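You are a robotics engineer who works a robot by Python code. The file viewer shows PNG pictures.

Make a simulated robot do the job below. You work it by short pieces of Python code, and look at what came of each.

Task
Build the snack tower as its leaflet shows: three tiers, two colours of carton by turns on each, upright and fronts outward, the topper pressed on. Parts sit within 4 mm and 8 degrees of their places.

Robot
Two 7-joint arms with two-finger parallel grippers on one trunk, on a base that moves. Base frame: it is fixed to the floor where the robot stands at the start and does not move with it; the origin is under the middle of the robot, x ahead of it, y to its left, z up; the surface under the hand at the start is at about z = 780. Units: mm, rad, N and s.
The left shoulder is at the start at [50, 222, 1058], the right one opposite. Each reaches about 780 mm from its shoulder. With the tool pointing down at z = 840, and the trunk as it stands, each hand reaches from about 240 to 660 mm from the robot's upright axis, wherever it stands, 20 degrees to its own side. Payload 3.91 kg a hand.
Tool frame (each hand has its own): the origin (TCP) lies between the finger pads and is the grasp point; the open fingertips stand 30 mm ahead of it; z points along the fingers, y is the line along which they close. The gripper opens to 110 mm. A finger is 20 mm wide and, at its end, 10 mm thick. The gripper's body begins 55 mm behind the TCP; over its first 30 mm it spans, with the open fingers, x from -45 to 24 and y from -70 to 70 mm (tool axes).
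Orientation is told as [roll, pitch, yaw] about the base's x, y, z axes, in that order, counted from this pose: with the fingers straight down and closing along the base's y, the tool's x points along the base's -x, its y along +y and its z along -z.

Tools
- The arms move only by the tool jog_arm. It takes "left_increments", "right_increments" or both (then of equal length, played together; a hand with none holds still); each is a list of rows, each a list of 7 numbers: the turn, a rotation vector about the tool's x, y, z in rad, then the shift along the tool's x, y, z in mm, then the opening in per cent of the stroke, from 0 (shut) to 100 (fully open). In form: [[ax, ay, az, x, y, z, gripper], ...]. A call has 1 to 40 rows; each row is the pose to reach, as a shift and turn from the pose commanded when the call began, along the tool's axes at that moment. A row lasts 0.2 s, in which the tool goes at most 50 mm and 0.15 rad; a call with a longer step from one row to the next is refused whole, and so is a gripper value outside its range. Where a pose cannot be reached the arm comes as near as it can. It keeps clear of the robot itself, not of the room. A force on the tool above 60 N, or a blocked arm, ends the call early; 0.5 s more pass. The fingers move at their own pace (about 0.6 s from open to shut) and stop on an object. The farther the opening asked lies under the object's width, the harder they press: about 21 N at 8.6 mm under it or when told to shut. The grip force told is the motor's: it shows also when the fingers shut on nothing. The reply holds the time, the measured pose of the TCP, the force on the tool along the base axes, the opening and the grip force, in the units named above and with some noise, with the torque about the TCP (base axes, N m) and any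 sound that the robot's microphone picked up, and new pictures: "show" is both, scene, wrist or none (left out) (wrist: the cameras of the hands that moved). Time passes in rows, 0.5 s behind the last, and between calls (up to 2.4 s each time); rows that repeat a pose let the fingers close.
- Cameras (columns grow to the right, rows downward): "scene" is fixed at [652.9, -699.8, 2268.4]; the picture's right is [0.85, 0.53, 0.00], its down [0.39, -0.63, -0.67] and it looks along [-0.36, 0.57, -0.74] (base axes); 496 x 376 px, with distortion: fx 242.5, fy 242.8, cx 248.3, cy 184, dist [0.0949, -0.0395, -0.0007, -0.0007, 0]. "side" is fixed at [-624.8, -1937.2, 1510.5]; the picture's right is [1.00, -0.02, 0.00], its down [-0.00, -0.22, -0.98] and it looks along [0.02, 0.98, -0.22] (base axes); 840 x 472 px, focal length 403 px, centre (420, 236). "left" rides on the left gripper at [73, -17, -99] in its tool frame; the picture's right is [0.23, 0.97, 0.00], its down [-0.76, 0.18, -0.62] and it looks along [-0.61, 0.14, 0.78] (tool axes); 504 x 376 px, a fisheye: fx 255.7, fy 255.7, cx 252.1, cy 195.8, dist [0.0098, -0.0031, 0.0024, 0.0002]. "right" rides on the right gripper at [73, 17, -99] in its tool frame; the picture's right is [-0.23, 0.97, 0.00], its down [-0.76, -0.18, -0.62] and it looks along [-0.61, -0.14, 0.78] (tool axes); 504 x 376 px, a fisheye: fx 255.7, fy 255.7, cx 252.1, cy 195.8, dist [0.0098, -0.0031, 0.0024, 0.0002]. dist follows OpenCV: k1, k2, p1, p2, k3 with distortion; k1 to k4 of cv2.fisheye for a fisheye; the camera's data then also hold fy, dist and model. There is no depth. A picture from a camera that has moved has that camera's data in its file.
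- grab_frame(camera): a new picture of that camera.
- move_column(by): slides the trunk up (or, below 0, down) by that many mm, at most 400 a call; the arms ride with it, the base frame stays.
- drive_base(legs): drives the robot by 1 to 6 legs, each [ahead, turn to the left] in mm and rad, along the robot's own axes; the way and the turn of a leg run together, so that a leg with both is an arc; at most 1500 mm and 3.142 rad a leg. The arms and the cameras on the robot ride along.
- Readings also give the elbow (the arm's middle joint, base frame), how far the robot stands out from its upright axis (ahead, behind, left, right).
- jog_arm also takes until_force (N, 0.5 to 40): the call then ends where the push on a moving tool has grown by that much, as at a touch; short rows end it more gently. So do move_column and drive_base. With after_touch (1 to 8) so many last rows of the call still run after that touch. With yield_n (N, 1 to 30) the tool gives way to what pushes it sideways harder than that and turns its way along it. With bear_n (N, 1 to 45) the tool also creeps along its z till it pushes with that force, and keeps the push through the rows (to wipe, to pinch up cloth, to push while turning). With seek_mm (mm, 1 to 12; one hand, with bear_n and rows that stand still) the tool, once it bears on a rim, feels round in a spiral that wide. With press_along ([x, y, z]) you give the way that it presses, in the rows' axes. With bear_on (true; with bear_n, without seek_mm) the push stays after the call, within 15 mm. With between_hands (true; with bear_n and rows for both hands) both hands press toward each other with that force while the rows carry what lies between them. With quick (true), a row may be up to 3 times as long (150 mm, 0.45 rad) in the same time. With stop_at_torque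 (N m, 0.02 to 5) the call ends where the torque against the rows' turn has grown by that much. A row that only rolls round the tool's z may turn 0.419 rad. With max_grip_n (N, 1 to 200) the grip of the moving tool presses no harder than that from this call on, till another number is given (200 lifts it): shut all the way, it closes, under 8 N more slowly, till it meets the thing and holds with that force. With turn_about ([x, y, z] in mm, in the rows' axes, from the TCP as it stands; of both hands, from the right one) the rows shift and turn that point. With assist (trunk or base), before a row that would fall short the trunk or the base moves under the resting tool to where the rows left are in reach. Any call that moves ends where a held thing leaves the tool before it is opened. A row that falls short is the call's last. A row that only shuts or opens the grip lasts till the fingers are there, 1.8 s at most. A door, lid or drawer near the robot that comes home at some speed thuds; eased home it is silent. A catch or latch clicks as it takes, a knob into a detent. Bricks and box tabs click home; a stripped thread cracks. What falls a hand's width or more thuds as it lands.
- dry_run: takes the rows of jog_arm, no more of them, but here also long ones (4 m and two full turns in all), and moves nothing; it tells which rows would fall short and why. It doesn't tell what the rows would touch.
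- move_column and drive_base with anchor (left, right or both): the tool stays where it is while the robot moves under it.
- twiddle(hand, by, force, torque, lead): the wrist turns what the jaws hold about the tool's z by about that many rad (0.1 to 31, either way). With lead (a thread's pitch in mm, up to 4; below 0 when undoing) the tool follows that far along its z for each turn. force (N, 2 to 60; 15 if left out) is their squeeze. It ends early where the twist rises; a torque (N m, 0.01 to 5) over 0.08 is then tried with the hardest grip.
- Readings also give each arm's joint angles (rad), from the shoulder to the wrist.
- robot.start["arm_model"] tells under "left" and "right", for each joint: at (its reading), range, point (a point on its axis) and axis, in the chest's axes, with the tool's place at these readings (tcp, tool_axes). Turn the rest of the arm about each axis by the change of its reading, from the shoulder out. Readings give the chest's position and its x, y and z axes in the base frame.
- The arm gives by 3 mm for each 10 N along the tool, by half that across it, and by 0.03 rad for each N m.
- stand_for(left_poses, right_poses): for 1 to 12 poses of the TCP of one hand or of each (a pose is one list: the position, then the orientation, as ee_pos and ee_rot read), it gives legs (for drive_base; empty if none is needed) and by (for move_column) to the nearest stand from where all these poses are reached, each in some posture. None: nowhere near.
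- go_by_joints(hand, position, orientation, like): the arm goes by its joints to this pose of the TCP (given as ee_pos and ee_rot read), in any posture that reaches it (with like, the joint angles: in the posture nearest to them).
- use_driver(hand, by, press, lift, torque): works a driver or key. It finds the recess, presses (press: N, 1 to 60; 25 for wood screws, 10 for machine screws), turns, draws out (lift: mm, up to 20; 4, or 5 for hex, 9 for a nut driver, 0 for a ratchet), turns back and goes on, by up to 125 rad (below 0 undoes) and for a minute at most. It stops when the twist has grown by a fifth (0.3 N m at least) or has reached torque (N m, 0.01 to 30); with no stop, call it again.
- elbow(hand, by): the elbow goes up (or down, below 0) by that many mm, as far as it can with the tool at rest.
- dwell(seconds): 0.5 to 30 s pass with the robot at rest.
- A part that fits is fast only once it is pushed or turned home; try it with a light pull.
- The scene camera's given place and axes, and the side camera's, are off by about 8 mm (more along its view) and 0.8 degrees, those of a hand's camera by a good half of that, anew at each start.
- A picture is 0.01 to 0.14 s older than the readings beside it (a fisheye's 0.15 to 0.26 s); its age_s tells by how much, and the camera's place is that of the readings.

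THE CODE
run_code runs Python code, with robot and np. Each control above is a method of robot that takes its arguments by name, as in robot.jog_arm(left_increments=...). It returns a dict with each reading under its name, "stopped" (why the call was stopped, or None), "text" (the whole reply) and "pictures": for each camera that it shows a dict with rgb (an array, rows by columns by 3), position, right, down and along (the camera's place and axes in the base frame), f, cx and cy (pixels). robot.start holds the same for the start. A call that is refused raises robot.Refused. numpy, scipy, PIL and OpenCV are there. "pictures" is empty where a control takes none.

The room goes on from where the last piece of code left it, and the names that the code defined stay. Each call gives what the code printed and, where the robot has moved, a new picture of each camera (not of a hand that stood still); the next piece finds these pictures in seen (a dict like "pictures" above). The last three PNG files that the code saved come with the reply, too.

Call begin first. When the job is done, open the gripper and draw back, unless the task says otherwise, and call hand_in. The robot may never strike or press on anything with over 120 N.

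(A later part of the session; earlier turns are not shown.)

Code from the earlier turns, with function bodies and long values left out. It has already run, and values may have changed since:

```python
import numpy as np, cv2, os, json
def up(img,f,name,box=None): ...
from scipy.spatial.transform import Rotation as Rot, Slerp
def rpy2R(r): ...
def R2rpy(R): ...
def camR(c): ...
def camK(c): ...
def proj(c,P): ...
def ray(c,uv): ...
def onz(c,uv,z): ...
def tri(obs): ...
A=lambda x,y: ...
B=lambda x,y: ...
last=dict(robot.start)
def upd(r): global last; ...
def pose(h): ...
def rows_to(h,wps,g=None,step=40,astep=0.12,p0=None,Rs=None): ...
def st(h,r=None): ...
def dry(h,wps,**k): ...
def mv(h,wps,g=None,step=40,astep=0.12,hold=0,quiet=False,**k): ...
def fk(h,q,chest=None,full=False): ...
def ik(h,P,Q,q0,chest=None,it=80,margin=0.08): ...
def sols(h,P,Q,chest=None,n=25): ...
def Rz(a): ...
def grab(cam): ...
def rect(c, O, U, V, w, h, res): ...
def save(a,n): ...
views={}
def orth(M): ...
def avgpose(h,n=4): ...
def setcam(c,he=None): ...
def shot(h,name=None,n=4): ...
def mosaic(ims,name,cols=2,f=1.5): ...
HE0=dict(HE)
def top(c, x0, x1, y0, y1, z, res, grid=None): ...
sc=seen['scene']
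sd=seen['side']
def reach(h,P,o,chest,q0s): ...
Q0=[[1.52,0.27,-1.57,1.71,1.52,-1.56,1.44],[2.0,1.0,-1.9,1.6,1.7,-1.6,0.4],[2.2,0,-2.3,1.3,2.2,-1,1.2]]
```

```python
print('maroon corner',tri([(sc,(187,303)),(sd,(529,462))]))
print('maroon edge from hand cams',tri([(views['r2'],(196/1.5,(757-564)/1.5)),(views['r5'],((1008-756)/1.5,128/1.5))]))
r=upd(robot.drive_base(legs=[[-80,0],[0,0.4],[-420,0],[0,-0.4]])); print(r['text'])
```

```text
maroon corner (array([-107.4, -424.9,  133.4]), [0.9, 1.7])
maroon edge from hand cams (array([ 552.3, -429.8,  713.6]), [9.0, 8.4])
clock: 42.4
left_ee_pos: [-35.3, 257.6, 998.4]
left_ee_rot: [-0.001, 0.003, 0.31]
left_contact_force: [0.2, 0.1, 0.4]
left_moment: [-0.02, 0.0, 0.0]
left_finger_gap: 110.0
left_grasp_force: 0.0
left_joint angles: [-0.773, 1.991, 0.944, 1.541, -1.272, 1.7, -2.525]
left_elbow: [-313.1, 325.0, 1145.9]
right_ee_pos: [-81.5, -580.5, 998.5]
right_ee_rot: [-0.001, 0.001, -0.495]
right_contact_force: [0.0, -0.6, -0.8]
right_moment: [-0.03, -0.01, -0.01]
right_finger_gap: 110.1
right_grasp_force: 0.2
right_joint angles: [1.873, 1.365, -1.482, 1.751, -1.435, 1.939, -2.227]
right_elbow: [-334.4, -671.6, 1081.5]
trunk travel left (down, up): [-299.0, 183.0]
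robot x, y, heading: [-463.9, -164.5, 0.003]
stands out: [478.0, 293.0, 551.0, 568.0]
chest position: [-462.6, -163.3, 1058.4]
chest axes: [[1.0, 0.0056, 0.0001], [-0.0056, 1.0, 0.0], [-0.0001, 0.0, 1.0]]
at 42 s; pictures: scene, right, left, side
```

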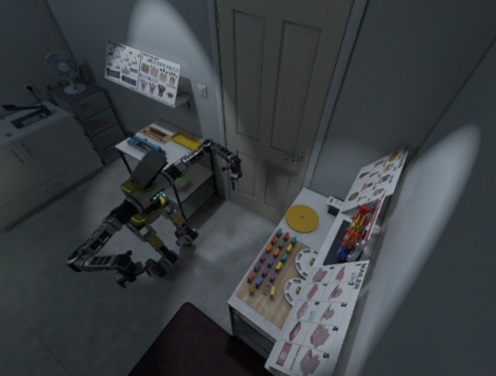

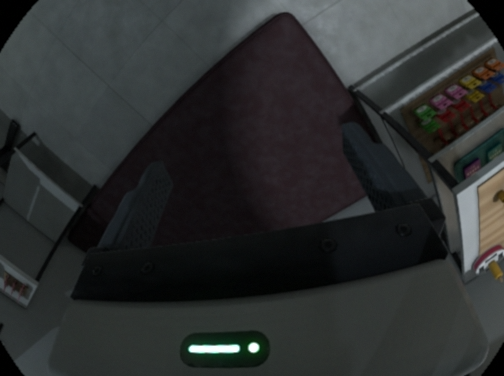

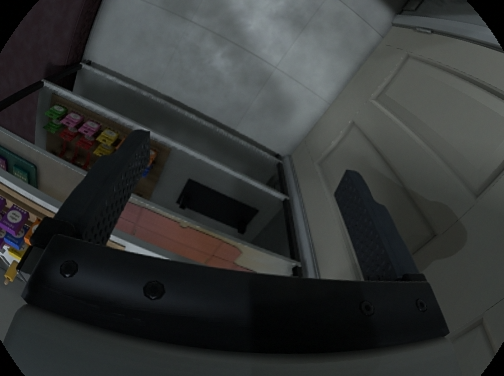

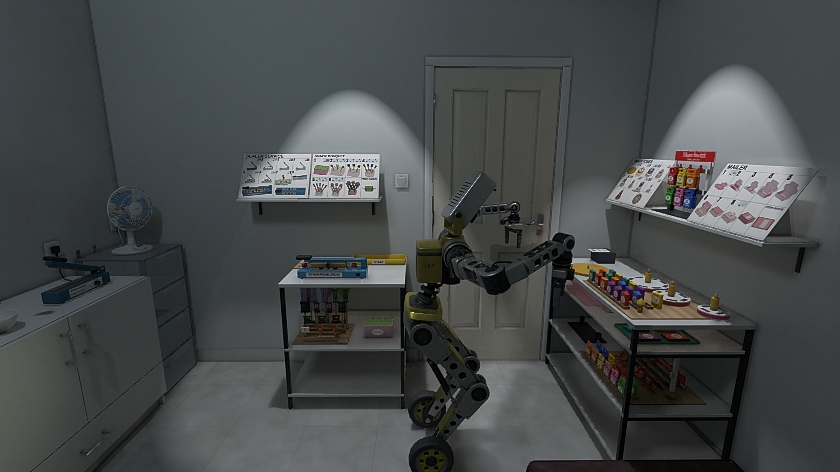

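```python
sc=seen['scene']; sd=seen['side']; cr=seen['right']
print('corner',tri([(sc,(187,303)),(sd,(529,462)),(cr,(287,13))]))
print(onz(cr,[(298,17),(325,55),(352,92)],140))
print('wheel',tri([(sc,(157,269)),(sd,(429,458))]))
up(sc['rgb'],6,'a.png',(100,190,300,376))
ch=np.array(last['chest position'])
Pt=ch+[380,260,-30]
q,e,pts=ik('left',Pt,rpy2R([0,0,0]),[1.8,0.9,-1.7,1.8,1.6,-1.8,0.8]); print(q.round(2).tolist(),e,pts[3]-ch)
r=upd(robot.go_by_joints(hand='left',position=Pt.tolist(),orientation=[0,0,0],like=q.tolist())); st('left',r); print(last['left_joint angles'])
```

```text
corner (array([-100.3, -418.8,  132.2]), [1.4, 2.5, 4.1])
[[ -53.4 -391.1  140. ]
 [ 118.4 -399.6  140. ]
 [ 304.1 -394.8  140. ]]
wheel (array([-548.1, -346.4,   90.3]), [0.9, 1.8])
[1.97, 1.03, -1.51, 1.92, 1.91, -1.88, 0.94] 1.6493975507157187e-06 [203.3 468.6  67.3]
left pos [-82.8, 96.3, 1027.8] rot [0.005, -0.001, -0.001] F [0.3, -0.7, 0.4] gap 110.0 gF 0.1 elb [-254.6, 303.9, 1122.0] stop None t 48.1
[1.911, 1.03, -1.445, 1.923, 1.888, -1.897, 0.949]
at 48 s; pictures: scene, left, side, a.png
```

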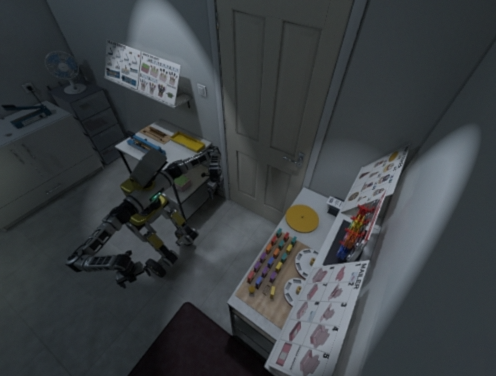

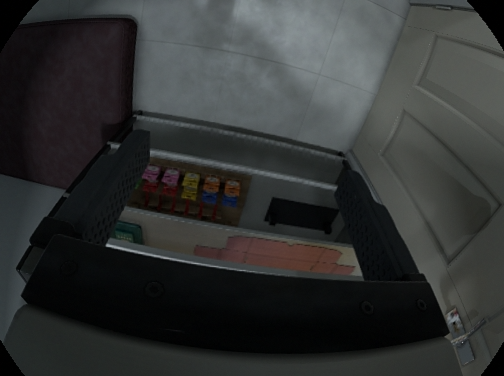

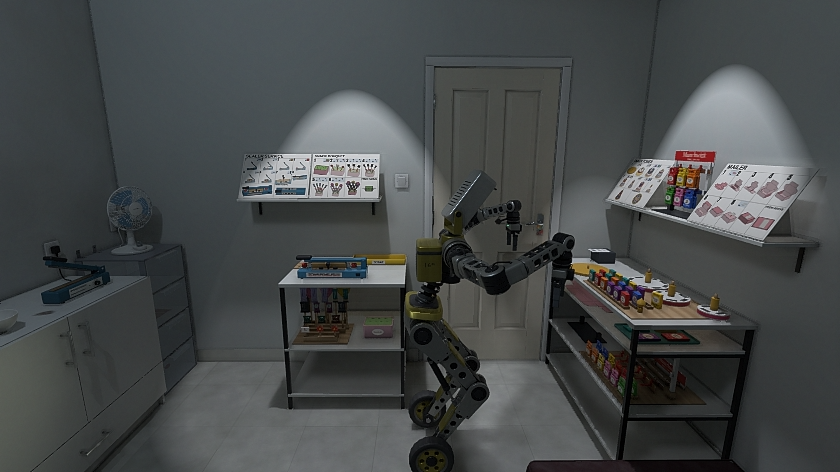

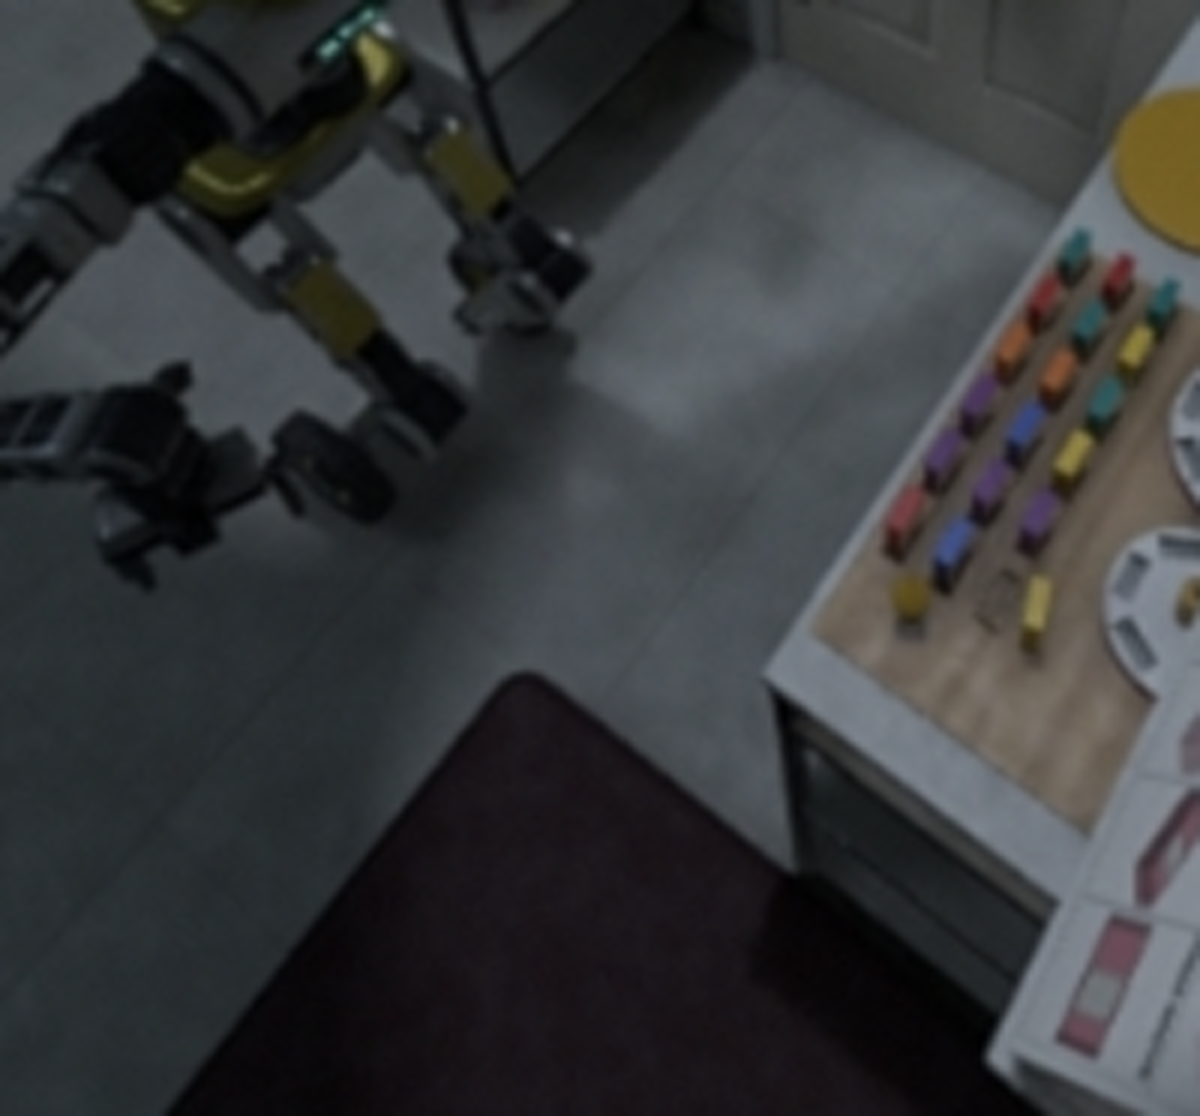

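```python
r=upd(robot.move_column(by=30))
r=upd(robot.drive_base(legs=[[0,0.075],[290,0],[0,-0.07],[160,0]],until_force=10)); print(r['stopped'],last['chest position'],last['chest axes'],last['robot x, y, heading'],last['stands out'])
up(r['pictures']['scene']['rgb'],6,'a.png',(140,190,340,376))
```

```text
stopped in leg 2: the robot was blocked (the scanner: something stands in the base's way); the commanded pose is now the measured one [-264.3, -147.3, 1086.2] [[0.9968, 0.0805, 0.0], [-0.0805, 0.9968, 0.0], [0.0, 0.0, 1.0]] [-264.3, -148.3, 0.08] [429.0, 293.0, 531.0, 568.0]
at 58 s; pictures: scene, right, left, side, a.png
```

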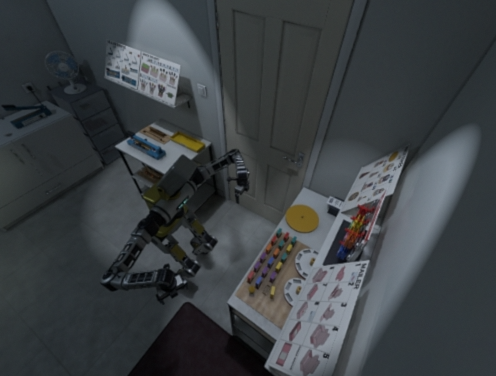

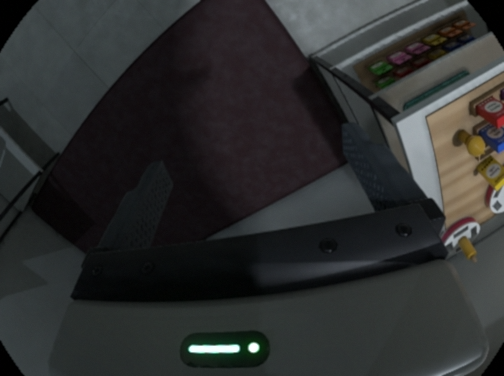

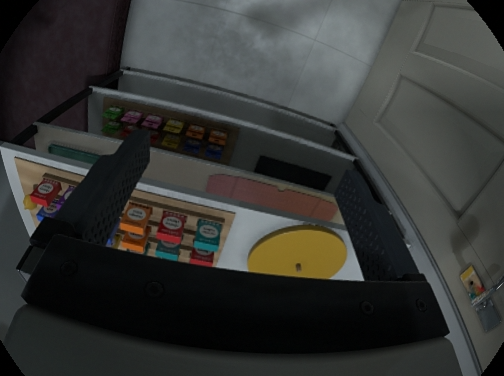

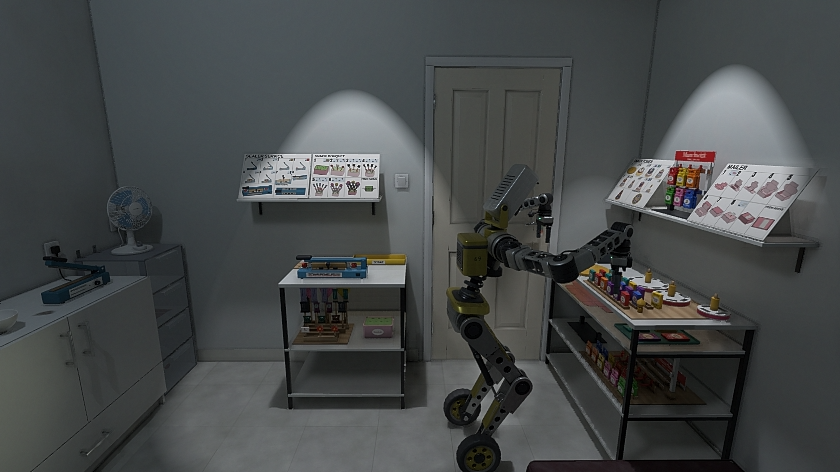

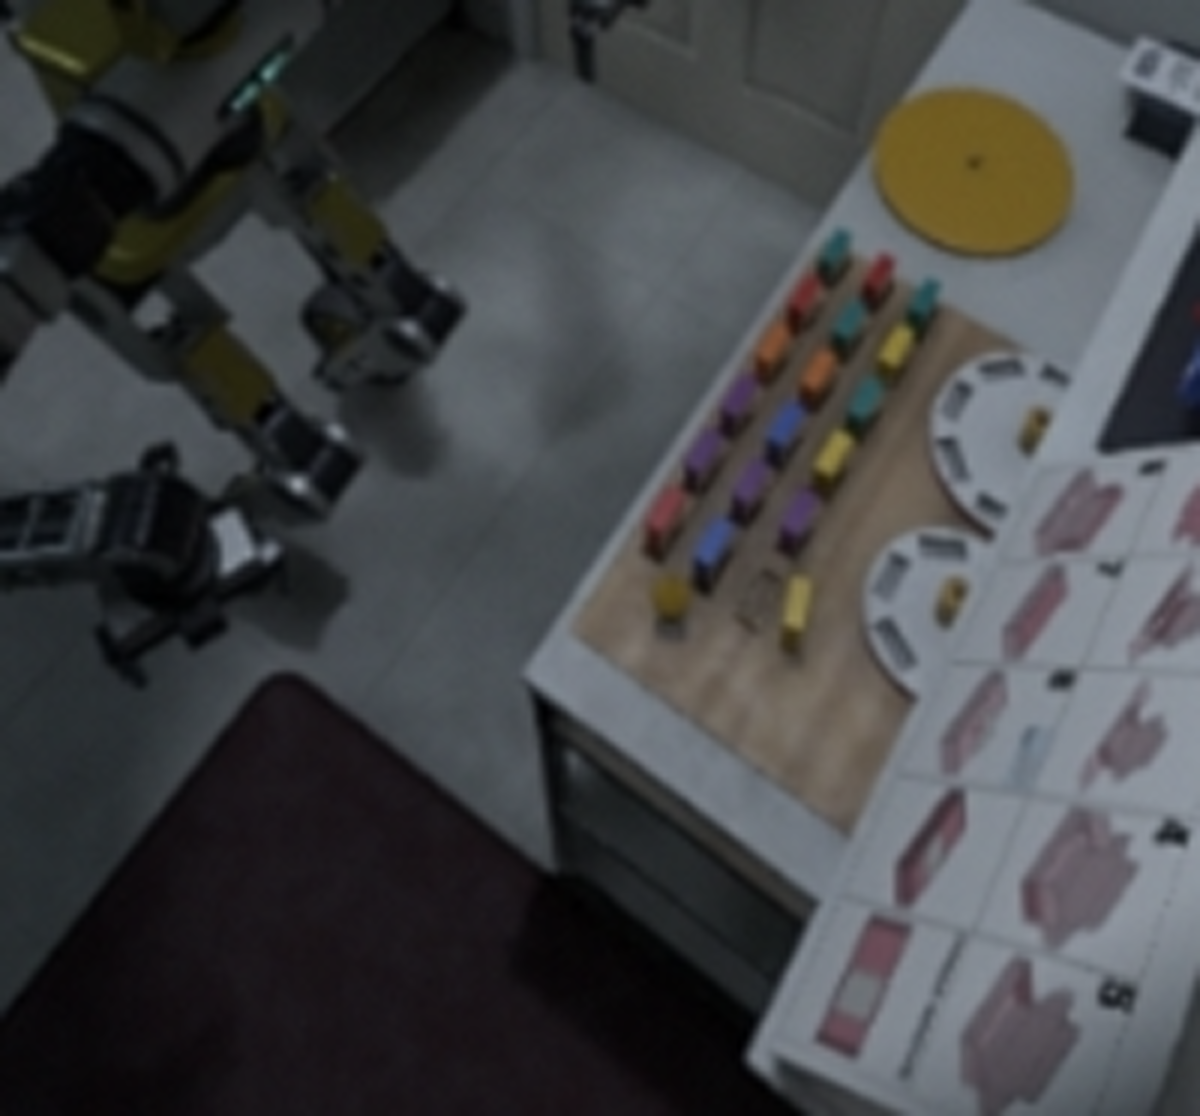

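```python
Q0=[[1.52,0.27,-1.57,1.71,1.52,-1.56,1.44],[2.0,1.0,-1.9,1.6,1.7,-1.6,0.4],[2.2,0,-2.3,1.3,2.2,-1,1.2],[1.4,1.5,-1.7,2.2,1.4,-1.4,0.8]]
for bx,by,hd,z in[(10,-90,-0.25,1100),(10,-90,-0.4,1100),(10,-90,-0.5,1130)]:
    ch=(np.array([bx,by,z*1.]),Rz(hd)); print('stand',bx,by,hd)
    for P in([385,-205,850],[495,-205,850],[535,-215,850],[405,-265,830],[660,74,850],[655,-125,850],[385,145,850],[385,73,850],[530,372,850],[362,372,850],[447,457,850],[510,435,850],[447,414,1080]):
        a=reach('left',P,[0,0,0],ch,Q0); print('   ',P,None if a is None else (a[0].round(2).tolist(),a[1]))
    a=reach('right',[730,-300,850],[0,0,0],ch,[[1.6,0.5,-1.4,1,-1.5,1.6,-2],[1.6,0.5,-1.4,1,1.5,-1.6,1]]); print('   right small',a)
```

```text
stand 10 -90 -0.25
    [385, -205, 850] ([1.45, 0.21, -1.63, 1.67, 1.44, -1.5, 1.72], array([ 407.8,   81.9, 1062.5]))
    [495, -205, 850] ([1.46, 0.17, -1.6, 1.24, 1.48, -1.49, 1.33], array([ 406.4,   68.6, 1065.2]))
    [535, -215, 850] ([1.46, 0.07, -1.59, 0.97, 1.49, -1.49, 1.15], array([ 400.5,   39.1, 1066.1]))
    [405, -265, 830] ([1.41, 0.0, -1.64, 1.34, 1.43, -1.47, 1.6], array([ 393.4,   21.7, 1052. ]))
    [660, 74, 850] ([1.46, 0.59, -1.57, 0.84, 1.55, -1.46, 0.5], array([ 399.2,  193.7, 1071.7]))
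    [655, -125, 850] None
    [385, 145, 850] ([1.43, 1.47, -1.66, 2.28, 1.4, -1.4, 1.08], array([ 233.9,  385.7, 1091. ]))
    [385, 73, 850] ([1.43, 1.21, -1.66, 2.28, 1.39, -1.44, 1.33], array([ 299.2,  345.6, 1081. ]))
    [530, 372, 850] ([1.45, 1.43, -1.63, 1.28, 1.61, -1.39, 0.1], array([ 245.9,  380.1, 1091. ]))
    [362, 372, 850] ([1.43, 1.99, -1.69, 1.94, 1.53, -1.32, 0.21], array([  84.9,  409.7, 1111.8]))
    [447, 457, 850] ([1.46, 1.7, -1.68, 1.35, 1.64, -1.36, -0.11], array([ 169.2,  406. , 1099.9]))
    [510, 435, 850] ([1.45, 1.48, -1.65, 1.14, 1.65, -1.38, -0.1], array([ 230.2,  387.4, 1092.7]))
    [447, 414, 1080] ([0.41, 1.81, -0.11, 1.36, 1.74, -1.91, 0.01], array([ 176.1,  395.6, 1171.8]))
   right small None
stand 10 -90 -0.4
    [385, -205, 850] ([1.45, 0.41, -1.63, 1.82, 1.43, -1.5, 1.83], array([ 438.2,   77.7, 1063.8]))
    [495, -205, 850] ([1.45, 0.4, -1.6, 1.44, 1.47, -1.48, 1.44], array([ 438.5,   76.9, 1066.7]))
    [535, -215, 850] ([1.46, 0.33, -1.59, 1.22, 1.49, -1.48, 1.29], array([ 436.3,   55. , 1066.9]))
    [405, -265, 830] ([1.42, 0.21, -1.64, 1.52, 1.42, -1.47, 1.72], array([ 427.7,   20.9, 1053.1]))
    [660, 74, 850] ([1.45, 0.89, -1.58, 1.09, 1.55, -1.45, 0.6], array([ 413. ,  219. , 1076.2]))
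    [655, -125, 850] ([1.46, 0.36, -1.57, 0.74, 1.53, -1.47, 0.78], array([ 437.5,   62.6, 1069.4]))
    [385, 145, 850] ([1.4, 1.74, -1.68, 2.38, 1.39, -1.36, 1.06], array([ 230.1,  380.4, 1103. ]))
    [385, 73, 850] ([1.41, 1.46, -1.67, 2.4, 1.37, -1.41, 1.35], array([ 304.3,  345.7, 1089.8]))
    [530, 372, 850] ([1.45, 1.68, -1.67, 1.36, 1.63, -1.36, 0.08], array([ 247.5,  374.5, 1099.3]))
    [362, 372, 850] ([1.42, 2.23, -1.73, 1.97, 1.55, -1.29, 0.13], array([  85.5,  387.2, 1121.6]))
    [447, 457, 850] ([1.47, 1.93, -1.72, 1.38, 1.65, -1.33, -0.16], array([ 173.5,  391.9, 1105.7]))
    [510, 435, 850] ([1.47, 1.73, -1.71, 1.21, 1.67, -1.35, -0.13], array([ 233.1,  379.4, 1100.1]))
    [447, 414, 1080] ([0.98, 1.98, -0.71, 1.41, 1.75, -1.91, -0.04], array([ 177.4,  382.7, 1171.6]))
   right small None
stand 10 -90 -0.5
    [385, -205, 850] ([1.39, 0.53, -1.67, 1.89, 1.36, -1.44, 1.89], array([ 454.5,   72.2, 1080.6]))
    [495, -205, 850] ([1.4, 0.55, -1.63, 1.54, 1.43, -1.42, 1.5], array([ 455.3,   77.4, 1085. ]))
    [535, -215, 850] ([1.41, 0.49, -1.61, 1.33, 1.46, -1.42, 1.35], array([ 454.4,   58.6, 1084.7]))
    [405, -265, 830] ([1.37, 0.34, -1.67, 1.6, 1.37, -1.41, 1.78], array([ 445.4,   16.5, 1069.8]))
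    [660, 74, 850] ([1.4, 1.06, -1.61, 1.19, 1.56, -1.36, 0.63], array([ 420.8,  223.7, 1100.9]))
    [655, -125, 850] ([1.41, 0.55, -1.59, 0.91, 1.52, -1.41, 0.87], array([ 455.7,   78.4, 1087.5]))
    [385, 145, 850] ([1.31, 1.88, -1.77, 2.4, 1.29, -1.22, 1.06], array([ 236.3,  369.2, 1144.7]))
    [385, 73, 850] None
    [530, 372, 850] ([1.43, 1.81, -1.78, 1.37, 1.68, -1.24, 0.04], array([ 256.8,  363.3, 1132.9]))
    [362, 372, 850] ([1.36, 2.34, -1.84, 1.94, 1.56, -1.12, 0.08], array([ 102.2,  371.4, 1165.9]))
    [447, 457, 850] ([1.47, 2.05, -1.85, 1.36, 1.7, -1.22, -0.22], array([ 186.6,  378.1, 1136.5]))
    [510, 435, 850] ([1.46, 1.85, -1.84, 1.2, 1.74, -1.24, -0.18], array([ 244.8,  367.2, 1131.6]))
    [447, 414, 1080] ([1.32, 2.09, -1.02, 1.47, 1.67, -1.91, -0.07], array([ 177.7,  375.7, 1173.2]))
   right small None
at 58 s; pictures: none, as the robot has not moved
```

```python
def base():
    a=last['chest axes'][0]; return np.array(last['chest position']),np.arctan2(a[1],a[0])
r=upd(robot.drive_base(legs=[[0,0.55],[105,0],[0,-0.63]])); print(r['stopped'],base(),last['robot x, y, heading'])
p,hd=base()
if not r['stopped']:
    r=upd(robot.drive_base(legs=[[0,float(-hd)],[float(10-p[0]),0]])); print(r['stopped'],base(),last['robot x, y, heading'])
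st('left');st('right')
```

```text
None (array([-180.3,  -84.3, 1086.4]), np.float64(-0.0024999947916861977)) [-179.4, -86.7, -0.003]
None (array([  10.4,  -85.9, 1085.3]), np.float64(0.0010999995563336555)) [10.4, -87.2, 0.005]
left pos [393.1, 172.8, 1058.3] rot [0.004, -0.001, -0.009] F [-0.1, -0.4, 0.5] gap 110.0 gF 0.1 elb [217.8, 380.4, 1146.0] stop None t 64.3
right pos [390.5, -504.8, 1028.8] rot [0.0, 0.001, -0.499] F [0.3, -0.6, 0.4] gap 110.1 gF 0.1 elb [137.0, -595.6, 1111.3] stop None t 64.3
at 64 s; pictures: scene, right, left, side
```

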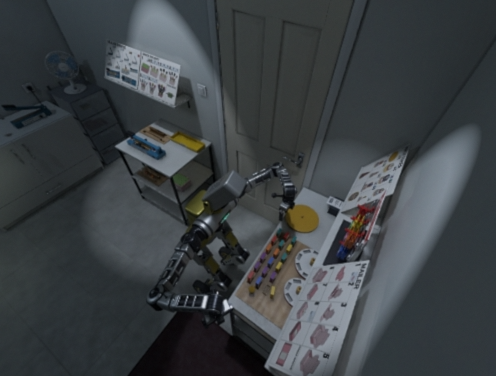

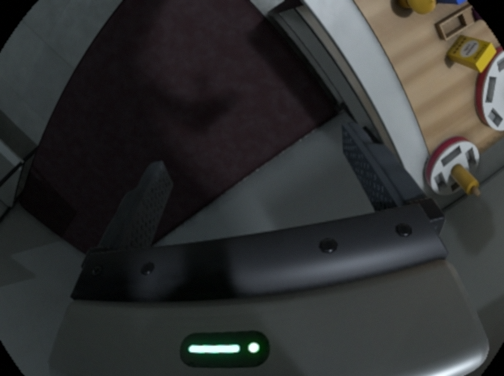

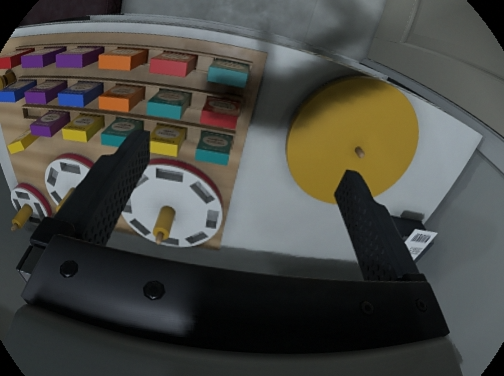

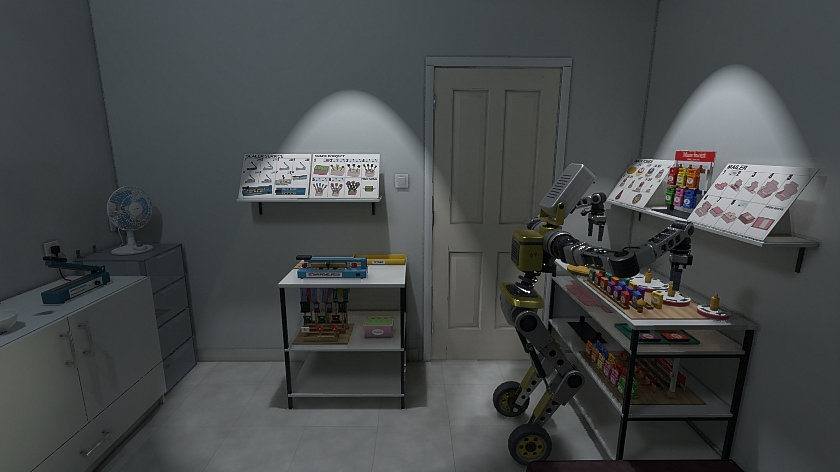

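```python
r=upd(robot.drive_base(legs=[[0,-0.35]])); print(r['stopped'],base(),last['robot x, y, heading'])
st('left'); print(last['left_joint angles'])
LP=[([470,-130,950],[0,0,0]),([450,0,940],[0,0,-0.5]),([480,130,940],[0,0,0.3]),([440,60,930],[0,0,-1.57]),([390,0,930],[0,0,-2.8]),([440,-100,940],[0,0,1.0]),([560,70,960],[0,-0.35,0]),([560,-110,960],[0,-0.35,-0.2]),([470,300,930],[0.25,0,-0.3])]
q=last['left_joint angles']
for p,o in LP: 
    q,e,pts=ik('left',np.array(p,float),rpy2R(o),q); print(q.round(2).tolist(),round(e,4),pts[3],pts[5])
```

```text
None (array([  10.3,  -85.7, 1085.3]), np.float64(-0.34967660697242386)) [9.0, -88.9, -0.346]
left pos [457.1, 26.2, 1058.3] rot [0.004, -0.002, -0.357] F [0.0, 0.5, 0.5] gap 110.0 gF 0.0 elb [366.5, 281.6, 1147.6] stop None t 65.9
[1.929, 1.026, -1.447, 1.915, 1.901, -1.908, 0.946]
[1.74, 0.58, -1.61, 1.71, 1.72, -1.6, 1.48] 0.0 [ 424.6  154.8 1128. ] [ 470. -130. 1140.]
[1.73, 1.03, -1.6, 2.06, 1.69, -1.63, 0.88] 0.0 [ 375.5  278.3 1111.7] [ 450.    0. 1130.]
[1.76, 1.39, -1.63, 2.0, 1.66, -1.68, 1.26] 0.0 [ 299.8  353.2 1097.9] [ 480.  130. 1130.]
[1.73, 1.25, -1.62, 2.16, 1.67, -1.63, -0.31] 0.0 [ 332.7  327.4 1101.6] [ 440.   60. 1120.]
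[1.71, 1.07, -1.59, 2.29, 1.69, -1.61, -1.23] 0.0 [ 369.   287.6 1107.1] [ 390.    0. 1120.]
[1.31, 0.77, -1.13, 2.15, 1.55, -1.93, -2.92] 0.6798 [ 409.6  216.5 1108. ] [ 386.7  -70.8 1125.8]
[2.07, 0.11, -2.49, 2.43, 0.8, -1.44, -2.92] 1.0704 [ 307.2    2.1 1304.4] [ 260.3  -92.9 1035.9]
[2.89, -0.32, -2.49, 2.43, 0.76, -0.46, -2.92] 0.8234 [ 177.6  -22.7 1350.8] [ 250.2 -104.8 1083.8]
[2.89, -0.32, -2.49, 2.43, -0.13, 0.82, -2.92] 1.4924 [ 177.6  -22.7 1350.8] [ 250.2 -104.8 1083.7]
at 66 s; pictures: scene, right, left, side
```

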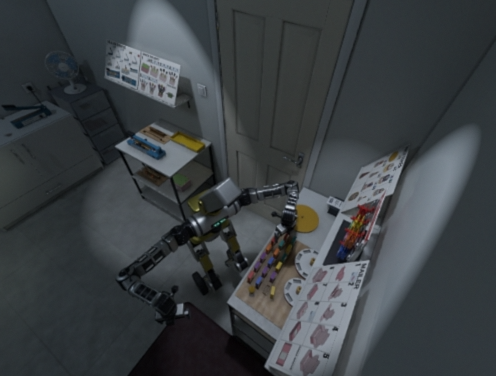

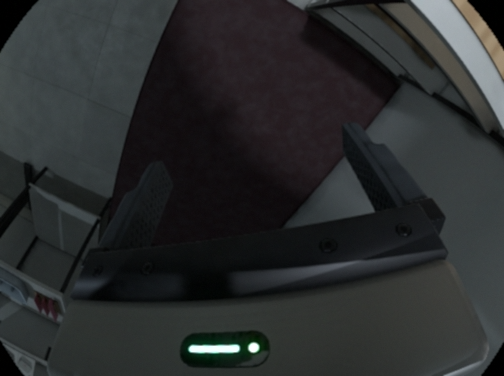

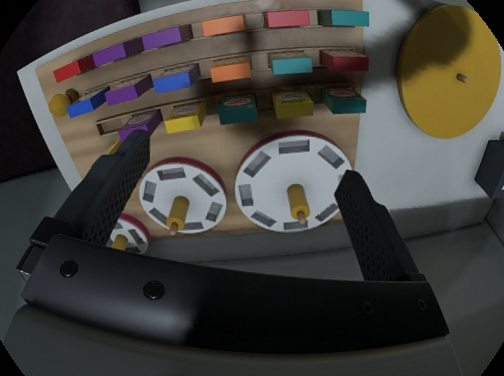

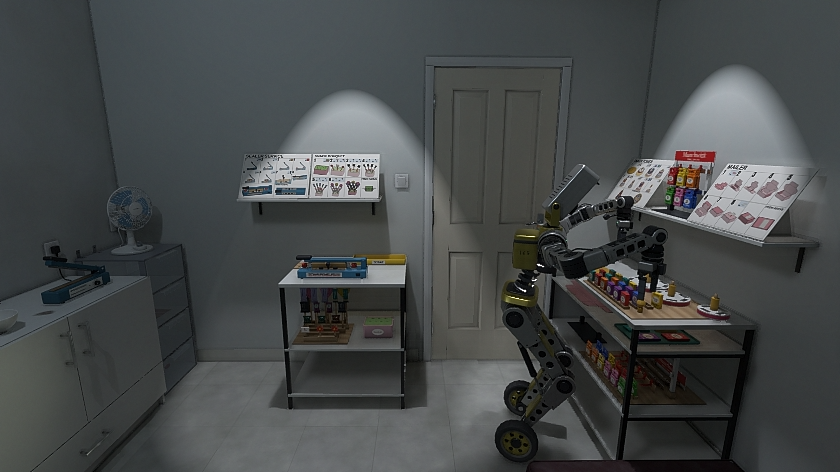

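```python
ims=[]
for i,(p,o) in enumerate(LP):
    w=[(p,rpy2R(o))]
    if i==5: w=[([420,-50,940],rpy2R([0,0,-1]))]+w
    mv('left',w); ims.append(shot('left',f'l{i}')['rgb'])
mosaic(ims[:4],'a.png'); mosaic(ims[4:8],'b.png')
```

```text
left pos [470.4, -131.5, 949.0] rot [0.002, 0.005, 0.003] F [-0.5, -0.1, 0.7] gap 110.0 gF 0.2 elb [428.1, 152.1, 1122.3] stop None t 67.3
left pos [448.8, 1.8, 939.6] rot [0.001, 0.0, -0.501] F [0.8, 0.5, 0.2] gap 110.0 gF 0.0 elb [377.9, 279.0, 1106.2] stop None t 70.8
left pos [480.4, 129.8, 940.5] rot [-0.008, 0.004, 0.298] F [0.6, 0.5, 0.4] gap 110.0 gF 0.1 elb [298.4, 351.7, 1093.6] stop None t 74.6
left pos [438.7, 60.1, 930.5] rot [-0.002, 0.003, -1.569] F [0.3, 0.7, 0.1] gap 110.0 gF 0.1 elb [333.4, 328.0, 1096.8] stop None t 80.3
left pos [392.2, -0.8, 929.6] rot [-0.003, 0.003, -2.806] F [0.7, -0.6, -0.8] gap 110.0 gF 0.1 elb [370.7, 289.6, 1105.2] stop None t 85.0
left pos [440.5, -100.8, 939.7] rot [0.0, -0.001, 1.005] F [-0.1, -0.7, 0.2] gap 110.0 gF 0.0 elb [413.9, 188.0, 1140.8] stop None t 94.1
left pos [559.8, 71.5, 959.6] rot [-0.01, -0.353, 0.0] F [0.2, 0.5, -0.9] gap 110.0 gF 0.1 elb [341.7, 319.0, 1118.4] stop None t 98.4
left pos [559.2, -111.1, 958.9] rot [0.005, -0.346, -0.198] F [-0.4, 0.6, 0.4] gap 110.0 gF 0.1 elb [417.2, 179.9, 1143.5] stop None t 102.2
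left pos [471.4, 300.7, 930.1] rot [0.245, -0.006, -0.304] F [0.7, 0.3, -0.1] gap 110.0 gF 0.0 elb [208.9, 392.9, 1064.8] stop None t 106.9
at 109 s; pictures: scene, left, side, a.png, b.png
```

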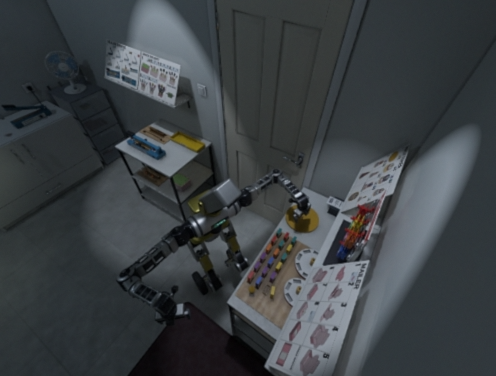

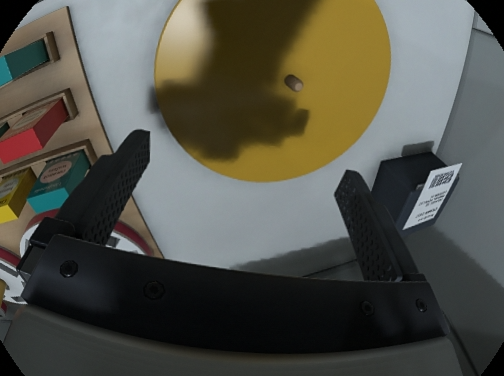

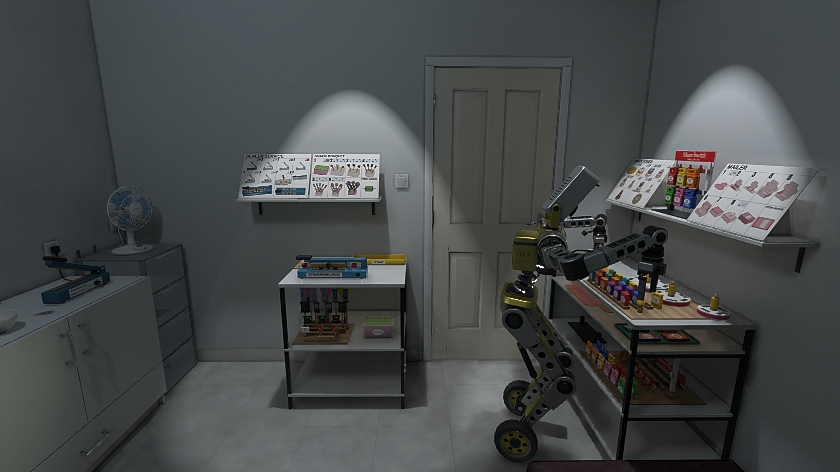

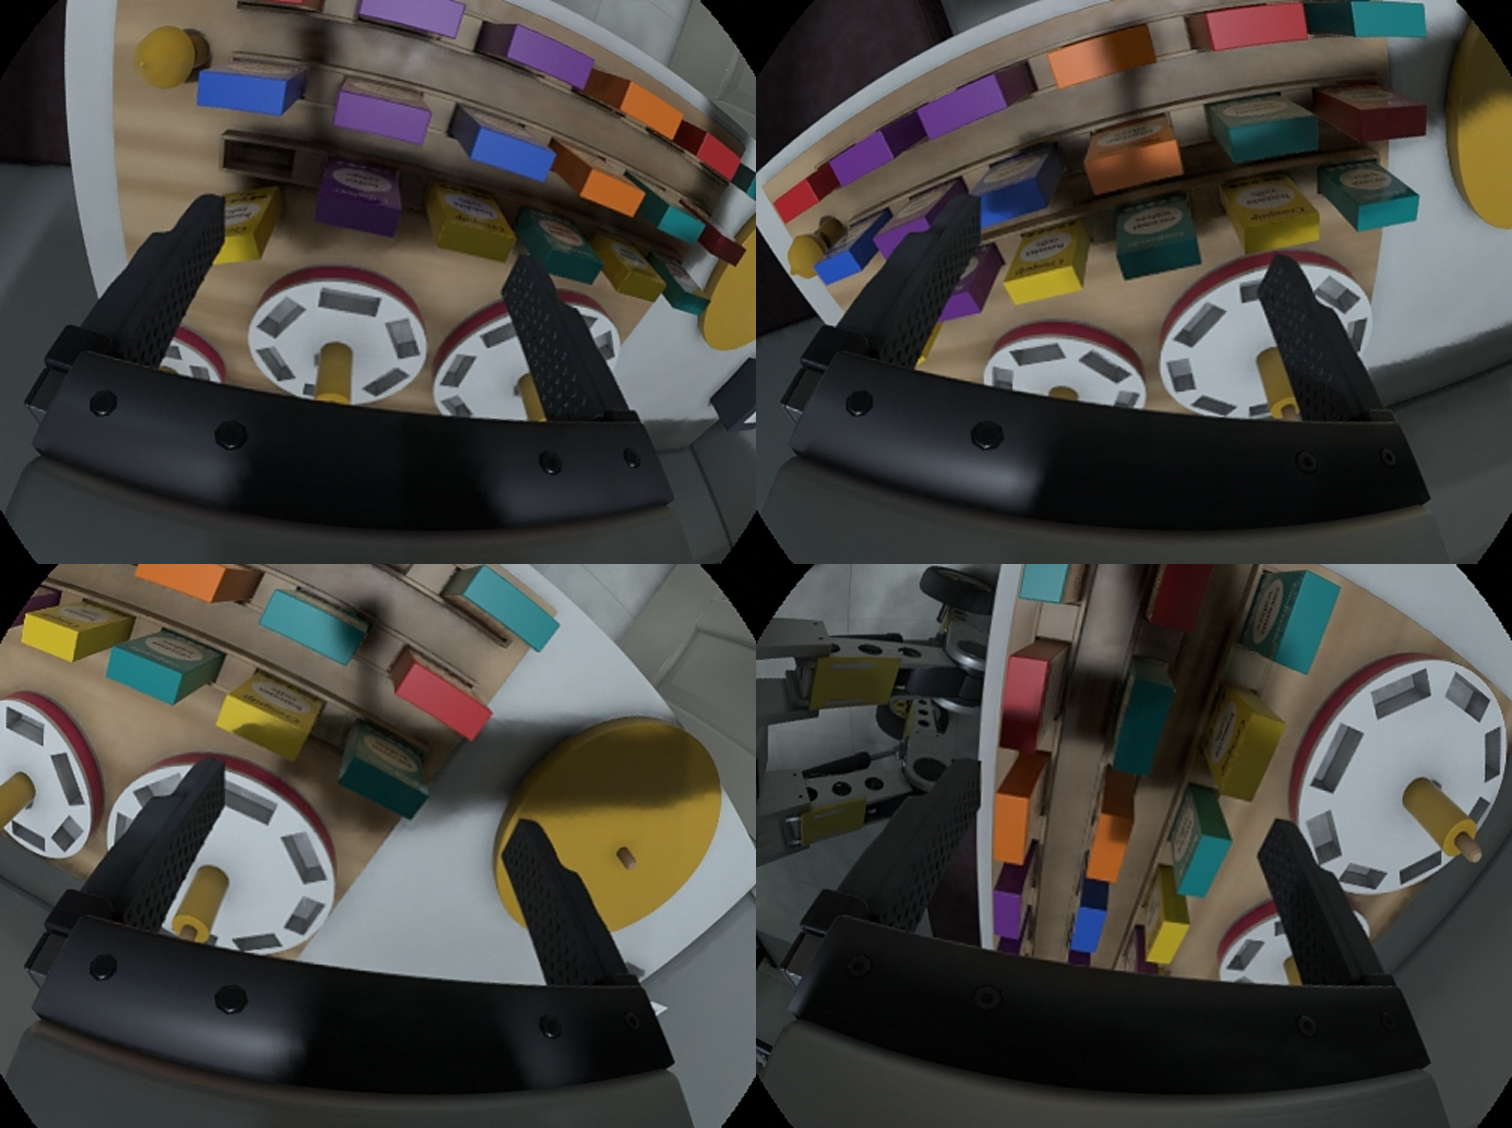

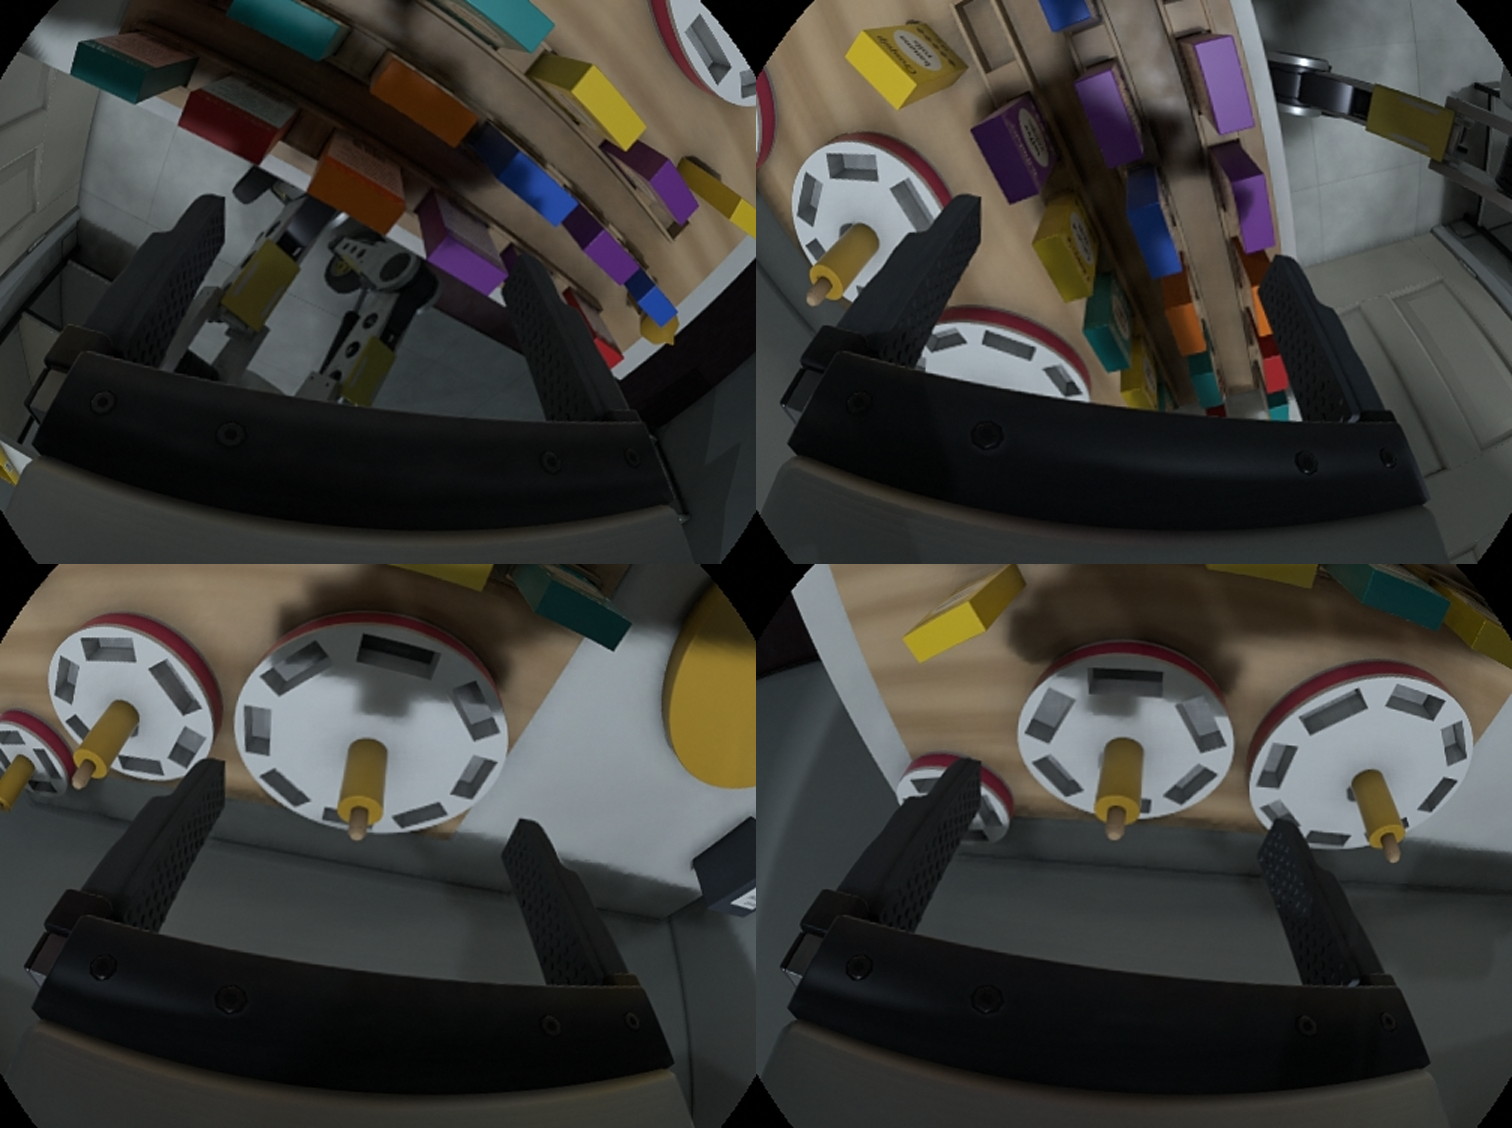

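```python
V=views
def m4(i,x,y): return ((x-756*(i%2))/1.5-1/6,(y-564*(i//2))/1.5-1/6)
print('teal3 top corner +x+y',tri([(V['l0'],m4(0,590,283)),(V['l1'],m4(1,1200,263)),(V['l2'],m4(2,173,703)),(V['l3'],m4(3,1230,838))]))
print('teal3 top corner +x-y',tri([(V['l0'],m4(0,545,266)),(V['l1'],m4(1,1124,279)),(V['l2'],m4(2,107,674)),(V['l3'],m4(3,1203,897))]))
print('big pin',tri([(V['l3'],m4(3,1473,855)),(V['l6'],m4(2,357,834)),(V['l7'],m4(3,1394,857))]))
print('mid pin',tri([(V['l5'],m4(1,813,299)),(V['l6'],m4(2,79,784)),(V['l7'],m4(3,1115,834))]))
print('board pin',tri([(V['l2'],m4(2,630,863)),(V['l8'],(299,87)),(V['base1'],(197,97))]))
save(np.vstack([top(V['l1'],350,560,-260,220,850,3,25),top(V['l6'],540,790,-260,220,805,3,25)]),'a.png')
```

```text
teal3 top corner +x+y (array([502.4,  24.7, 859.4]), [0.2, 1.1, 5.2, 4.0])
teal3 top corner +x-y (array([499.4, -18.3, 862.6]), [2.9, 0.2, 5.1, 2.7])
big pin (array([652.8,  74.5, 888.5]), [1.8, 2.9, 1.3])
mid pin (array([ 649.5, -127.1,  891.8]), [1.9, 0.5, 2.8])
board pin (array([464.2, 366.9, 821.5]), [1.5, 2.8, 2.4])
at 109 s; pictures: a.png
```

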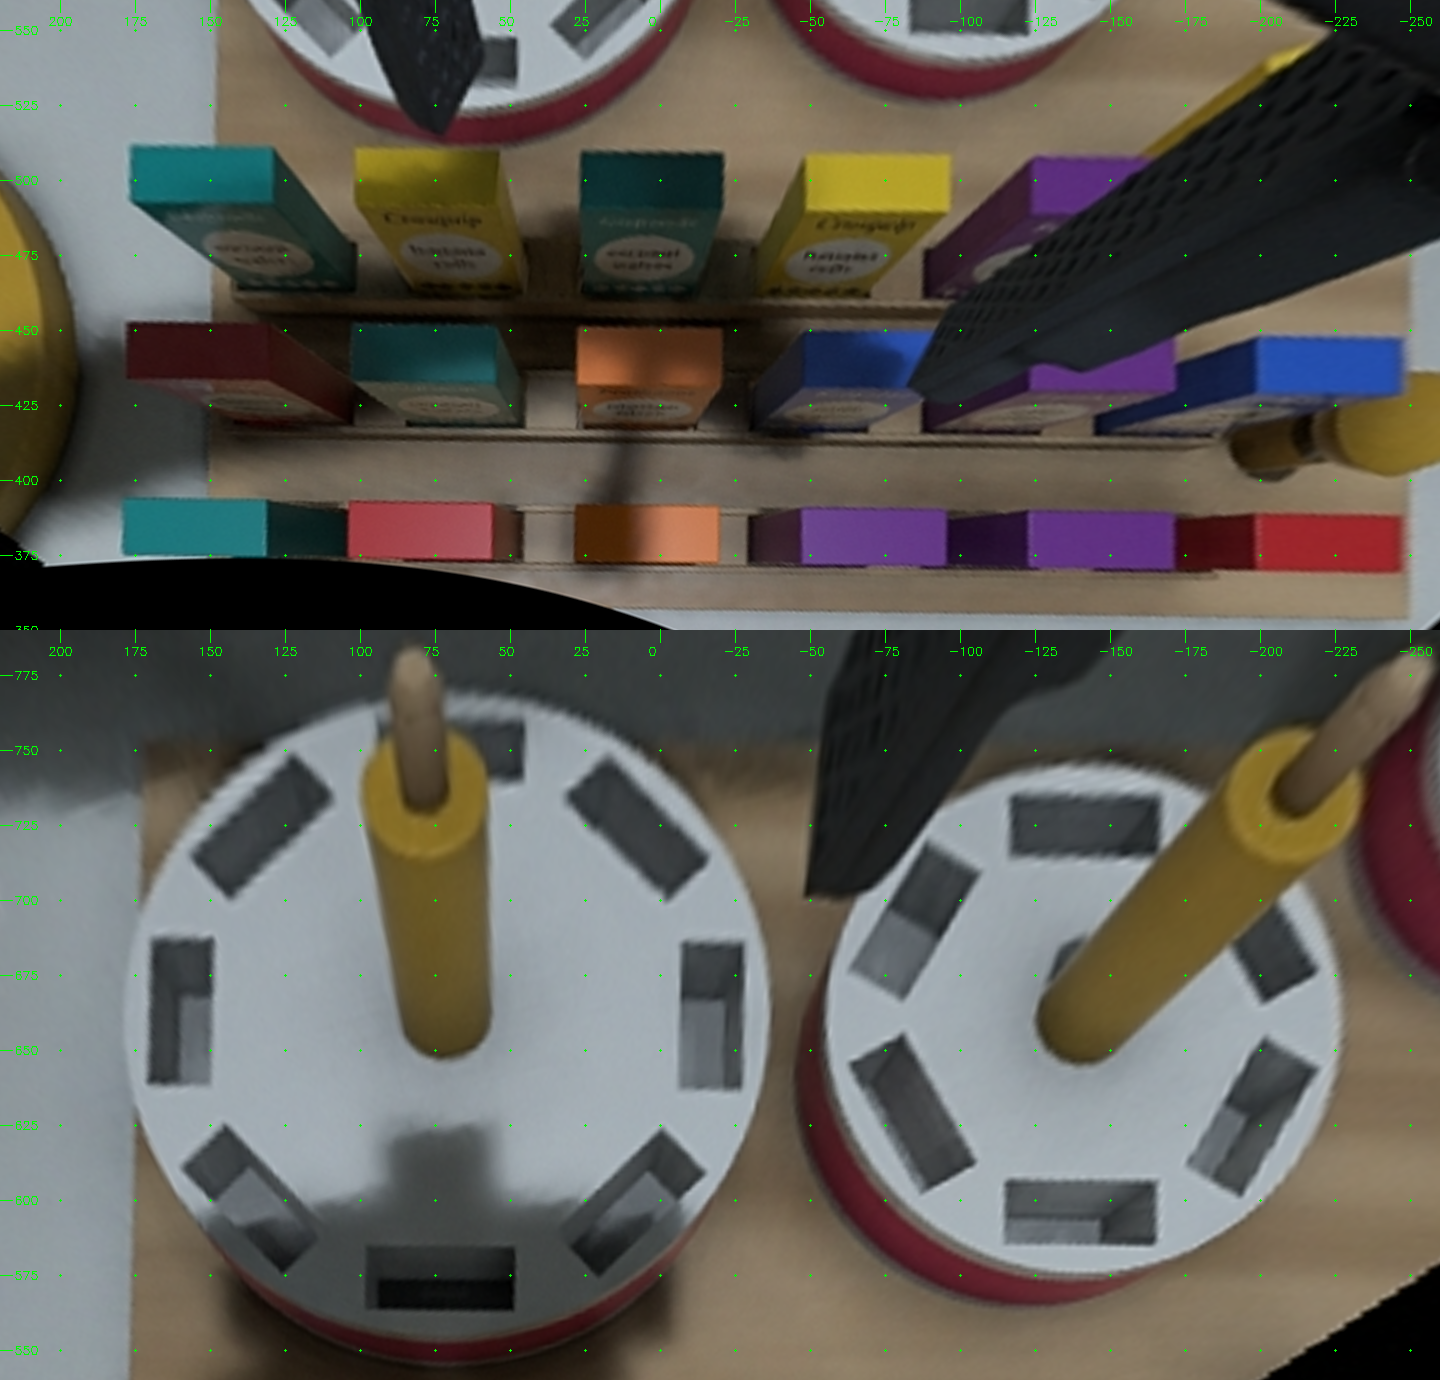

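```python
from scipy.optimize import least_squares
from scipy.ndimage import map_coordinates, gaussian_filter
def he_from(h,x): 
    t,M=HE0[h]; return t+x[:3], Rot.from_rotvec(x[3:6]*1e-3).as_matrix()@M
def camwith(c,he,dp=None):
    d={k:c[k] for k in('f','fy','cx','cy','dist','model','hand','tp','tR')}
    if dp is not None: d['tp']=d['tp']+dp[:3]; d['tR']=Rot.from_rotvec(dp[3:]*1e-3).as_matrix()@d['tR']
    return setcam(d,he)
OB=[[('l0',m4(0,590,283)),('l1',m4(1,1200,263)),('l2',m4(2,173,703)),('l3',m4(3,1230,838))],
[('l0',m4(0,545,266)),('l1',m4(1,1124,279)),('l2',m4(2,107,674)),('l3',m4(3,1203,897))],
[('l3',m4(3,1473,855)),('l6',m4(2,357,834)),('l7',m4(3,1394,857))],
[('l5',m4(1,813,299)),('l6',m4(2,79,784)),('l7',m4(3,1115,834))],
[('l0',m4(0,198,104)),('l1',m4(1,831,285)),('l4',m4(0,662,326))],
[('l1',m4(1,1155,57)),('l3',m4(3,1024,810)),('l4',m4(0,306,195))],
[('l0',m4(0,503,259)),('l1',m4(1,1082,289)),('l2',m4(2,73,661)),('l4',m4(0,596,65)),('l3',m4(3,1189,930))]]
def res(x):
    he=he_from('left',x); o=[]
    for j,ob in enumerate(OB):
        for k,uv in ob: o+=list(proj(camwith(V[k],he),x[6+3*j:9+3*j])[0]-uv)
    return np.r_[o,x[:3]/5,x[3:6]/8]
x0=np.r_[np.zeros(6),np.concatenate([tri([(V[k],uv) for k,uv in ob])[0] for ob in OB])]
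f=least_squares(res,x0,loss='soft_l1'); print(f.x[:6]); print(f.x[6:].reshape(-1,3)); print(f.fun)
xhe={'left':f.x[:6].copy(),'right':np.zeros(6)}
```

```text
[ 1.1  2.8  1.  15.3  2.2 -5. ]
[[ 503.2   26.6  862.4]
 [ 500.4  -15.8  865.6]
 [ 651.9   75.1  892.3]
 [ 651.6 -125.1  891.3]
 [ 442.  -223.2  868. ]
 [ 389.9   30.3  878.6]
 [ 502.5  -44.1  863.1]]
[ 0.5 -0.3 -1.2 -0.6  1.   0.5  0.7  1.5 -0.4  2.7 -0.  -0.4  0.5  0.1 -0.8  0.3  0.2  0.4  0.4 -0.6 -0.2  0.3  0.9  0.4  0.4 -0.3 -1.9  0.5  0.5 -0.9 -5.1
  0.2  9.3 -5.8  0.8 -0.8 -6.4  0.8  2.  -9.4 -0.   1.5 -2.1  0.2 -0.6  0.4 -2.2  0.5  0.4 -3.5  0.2  0.6  0.2  1.9  0.3 -0.6]
at 109 s; pictures: none, as the robot has not moved
```

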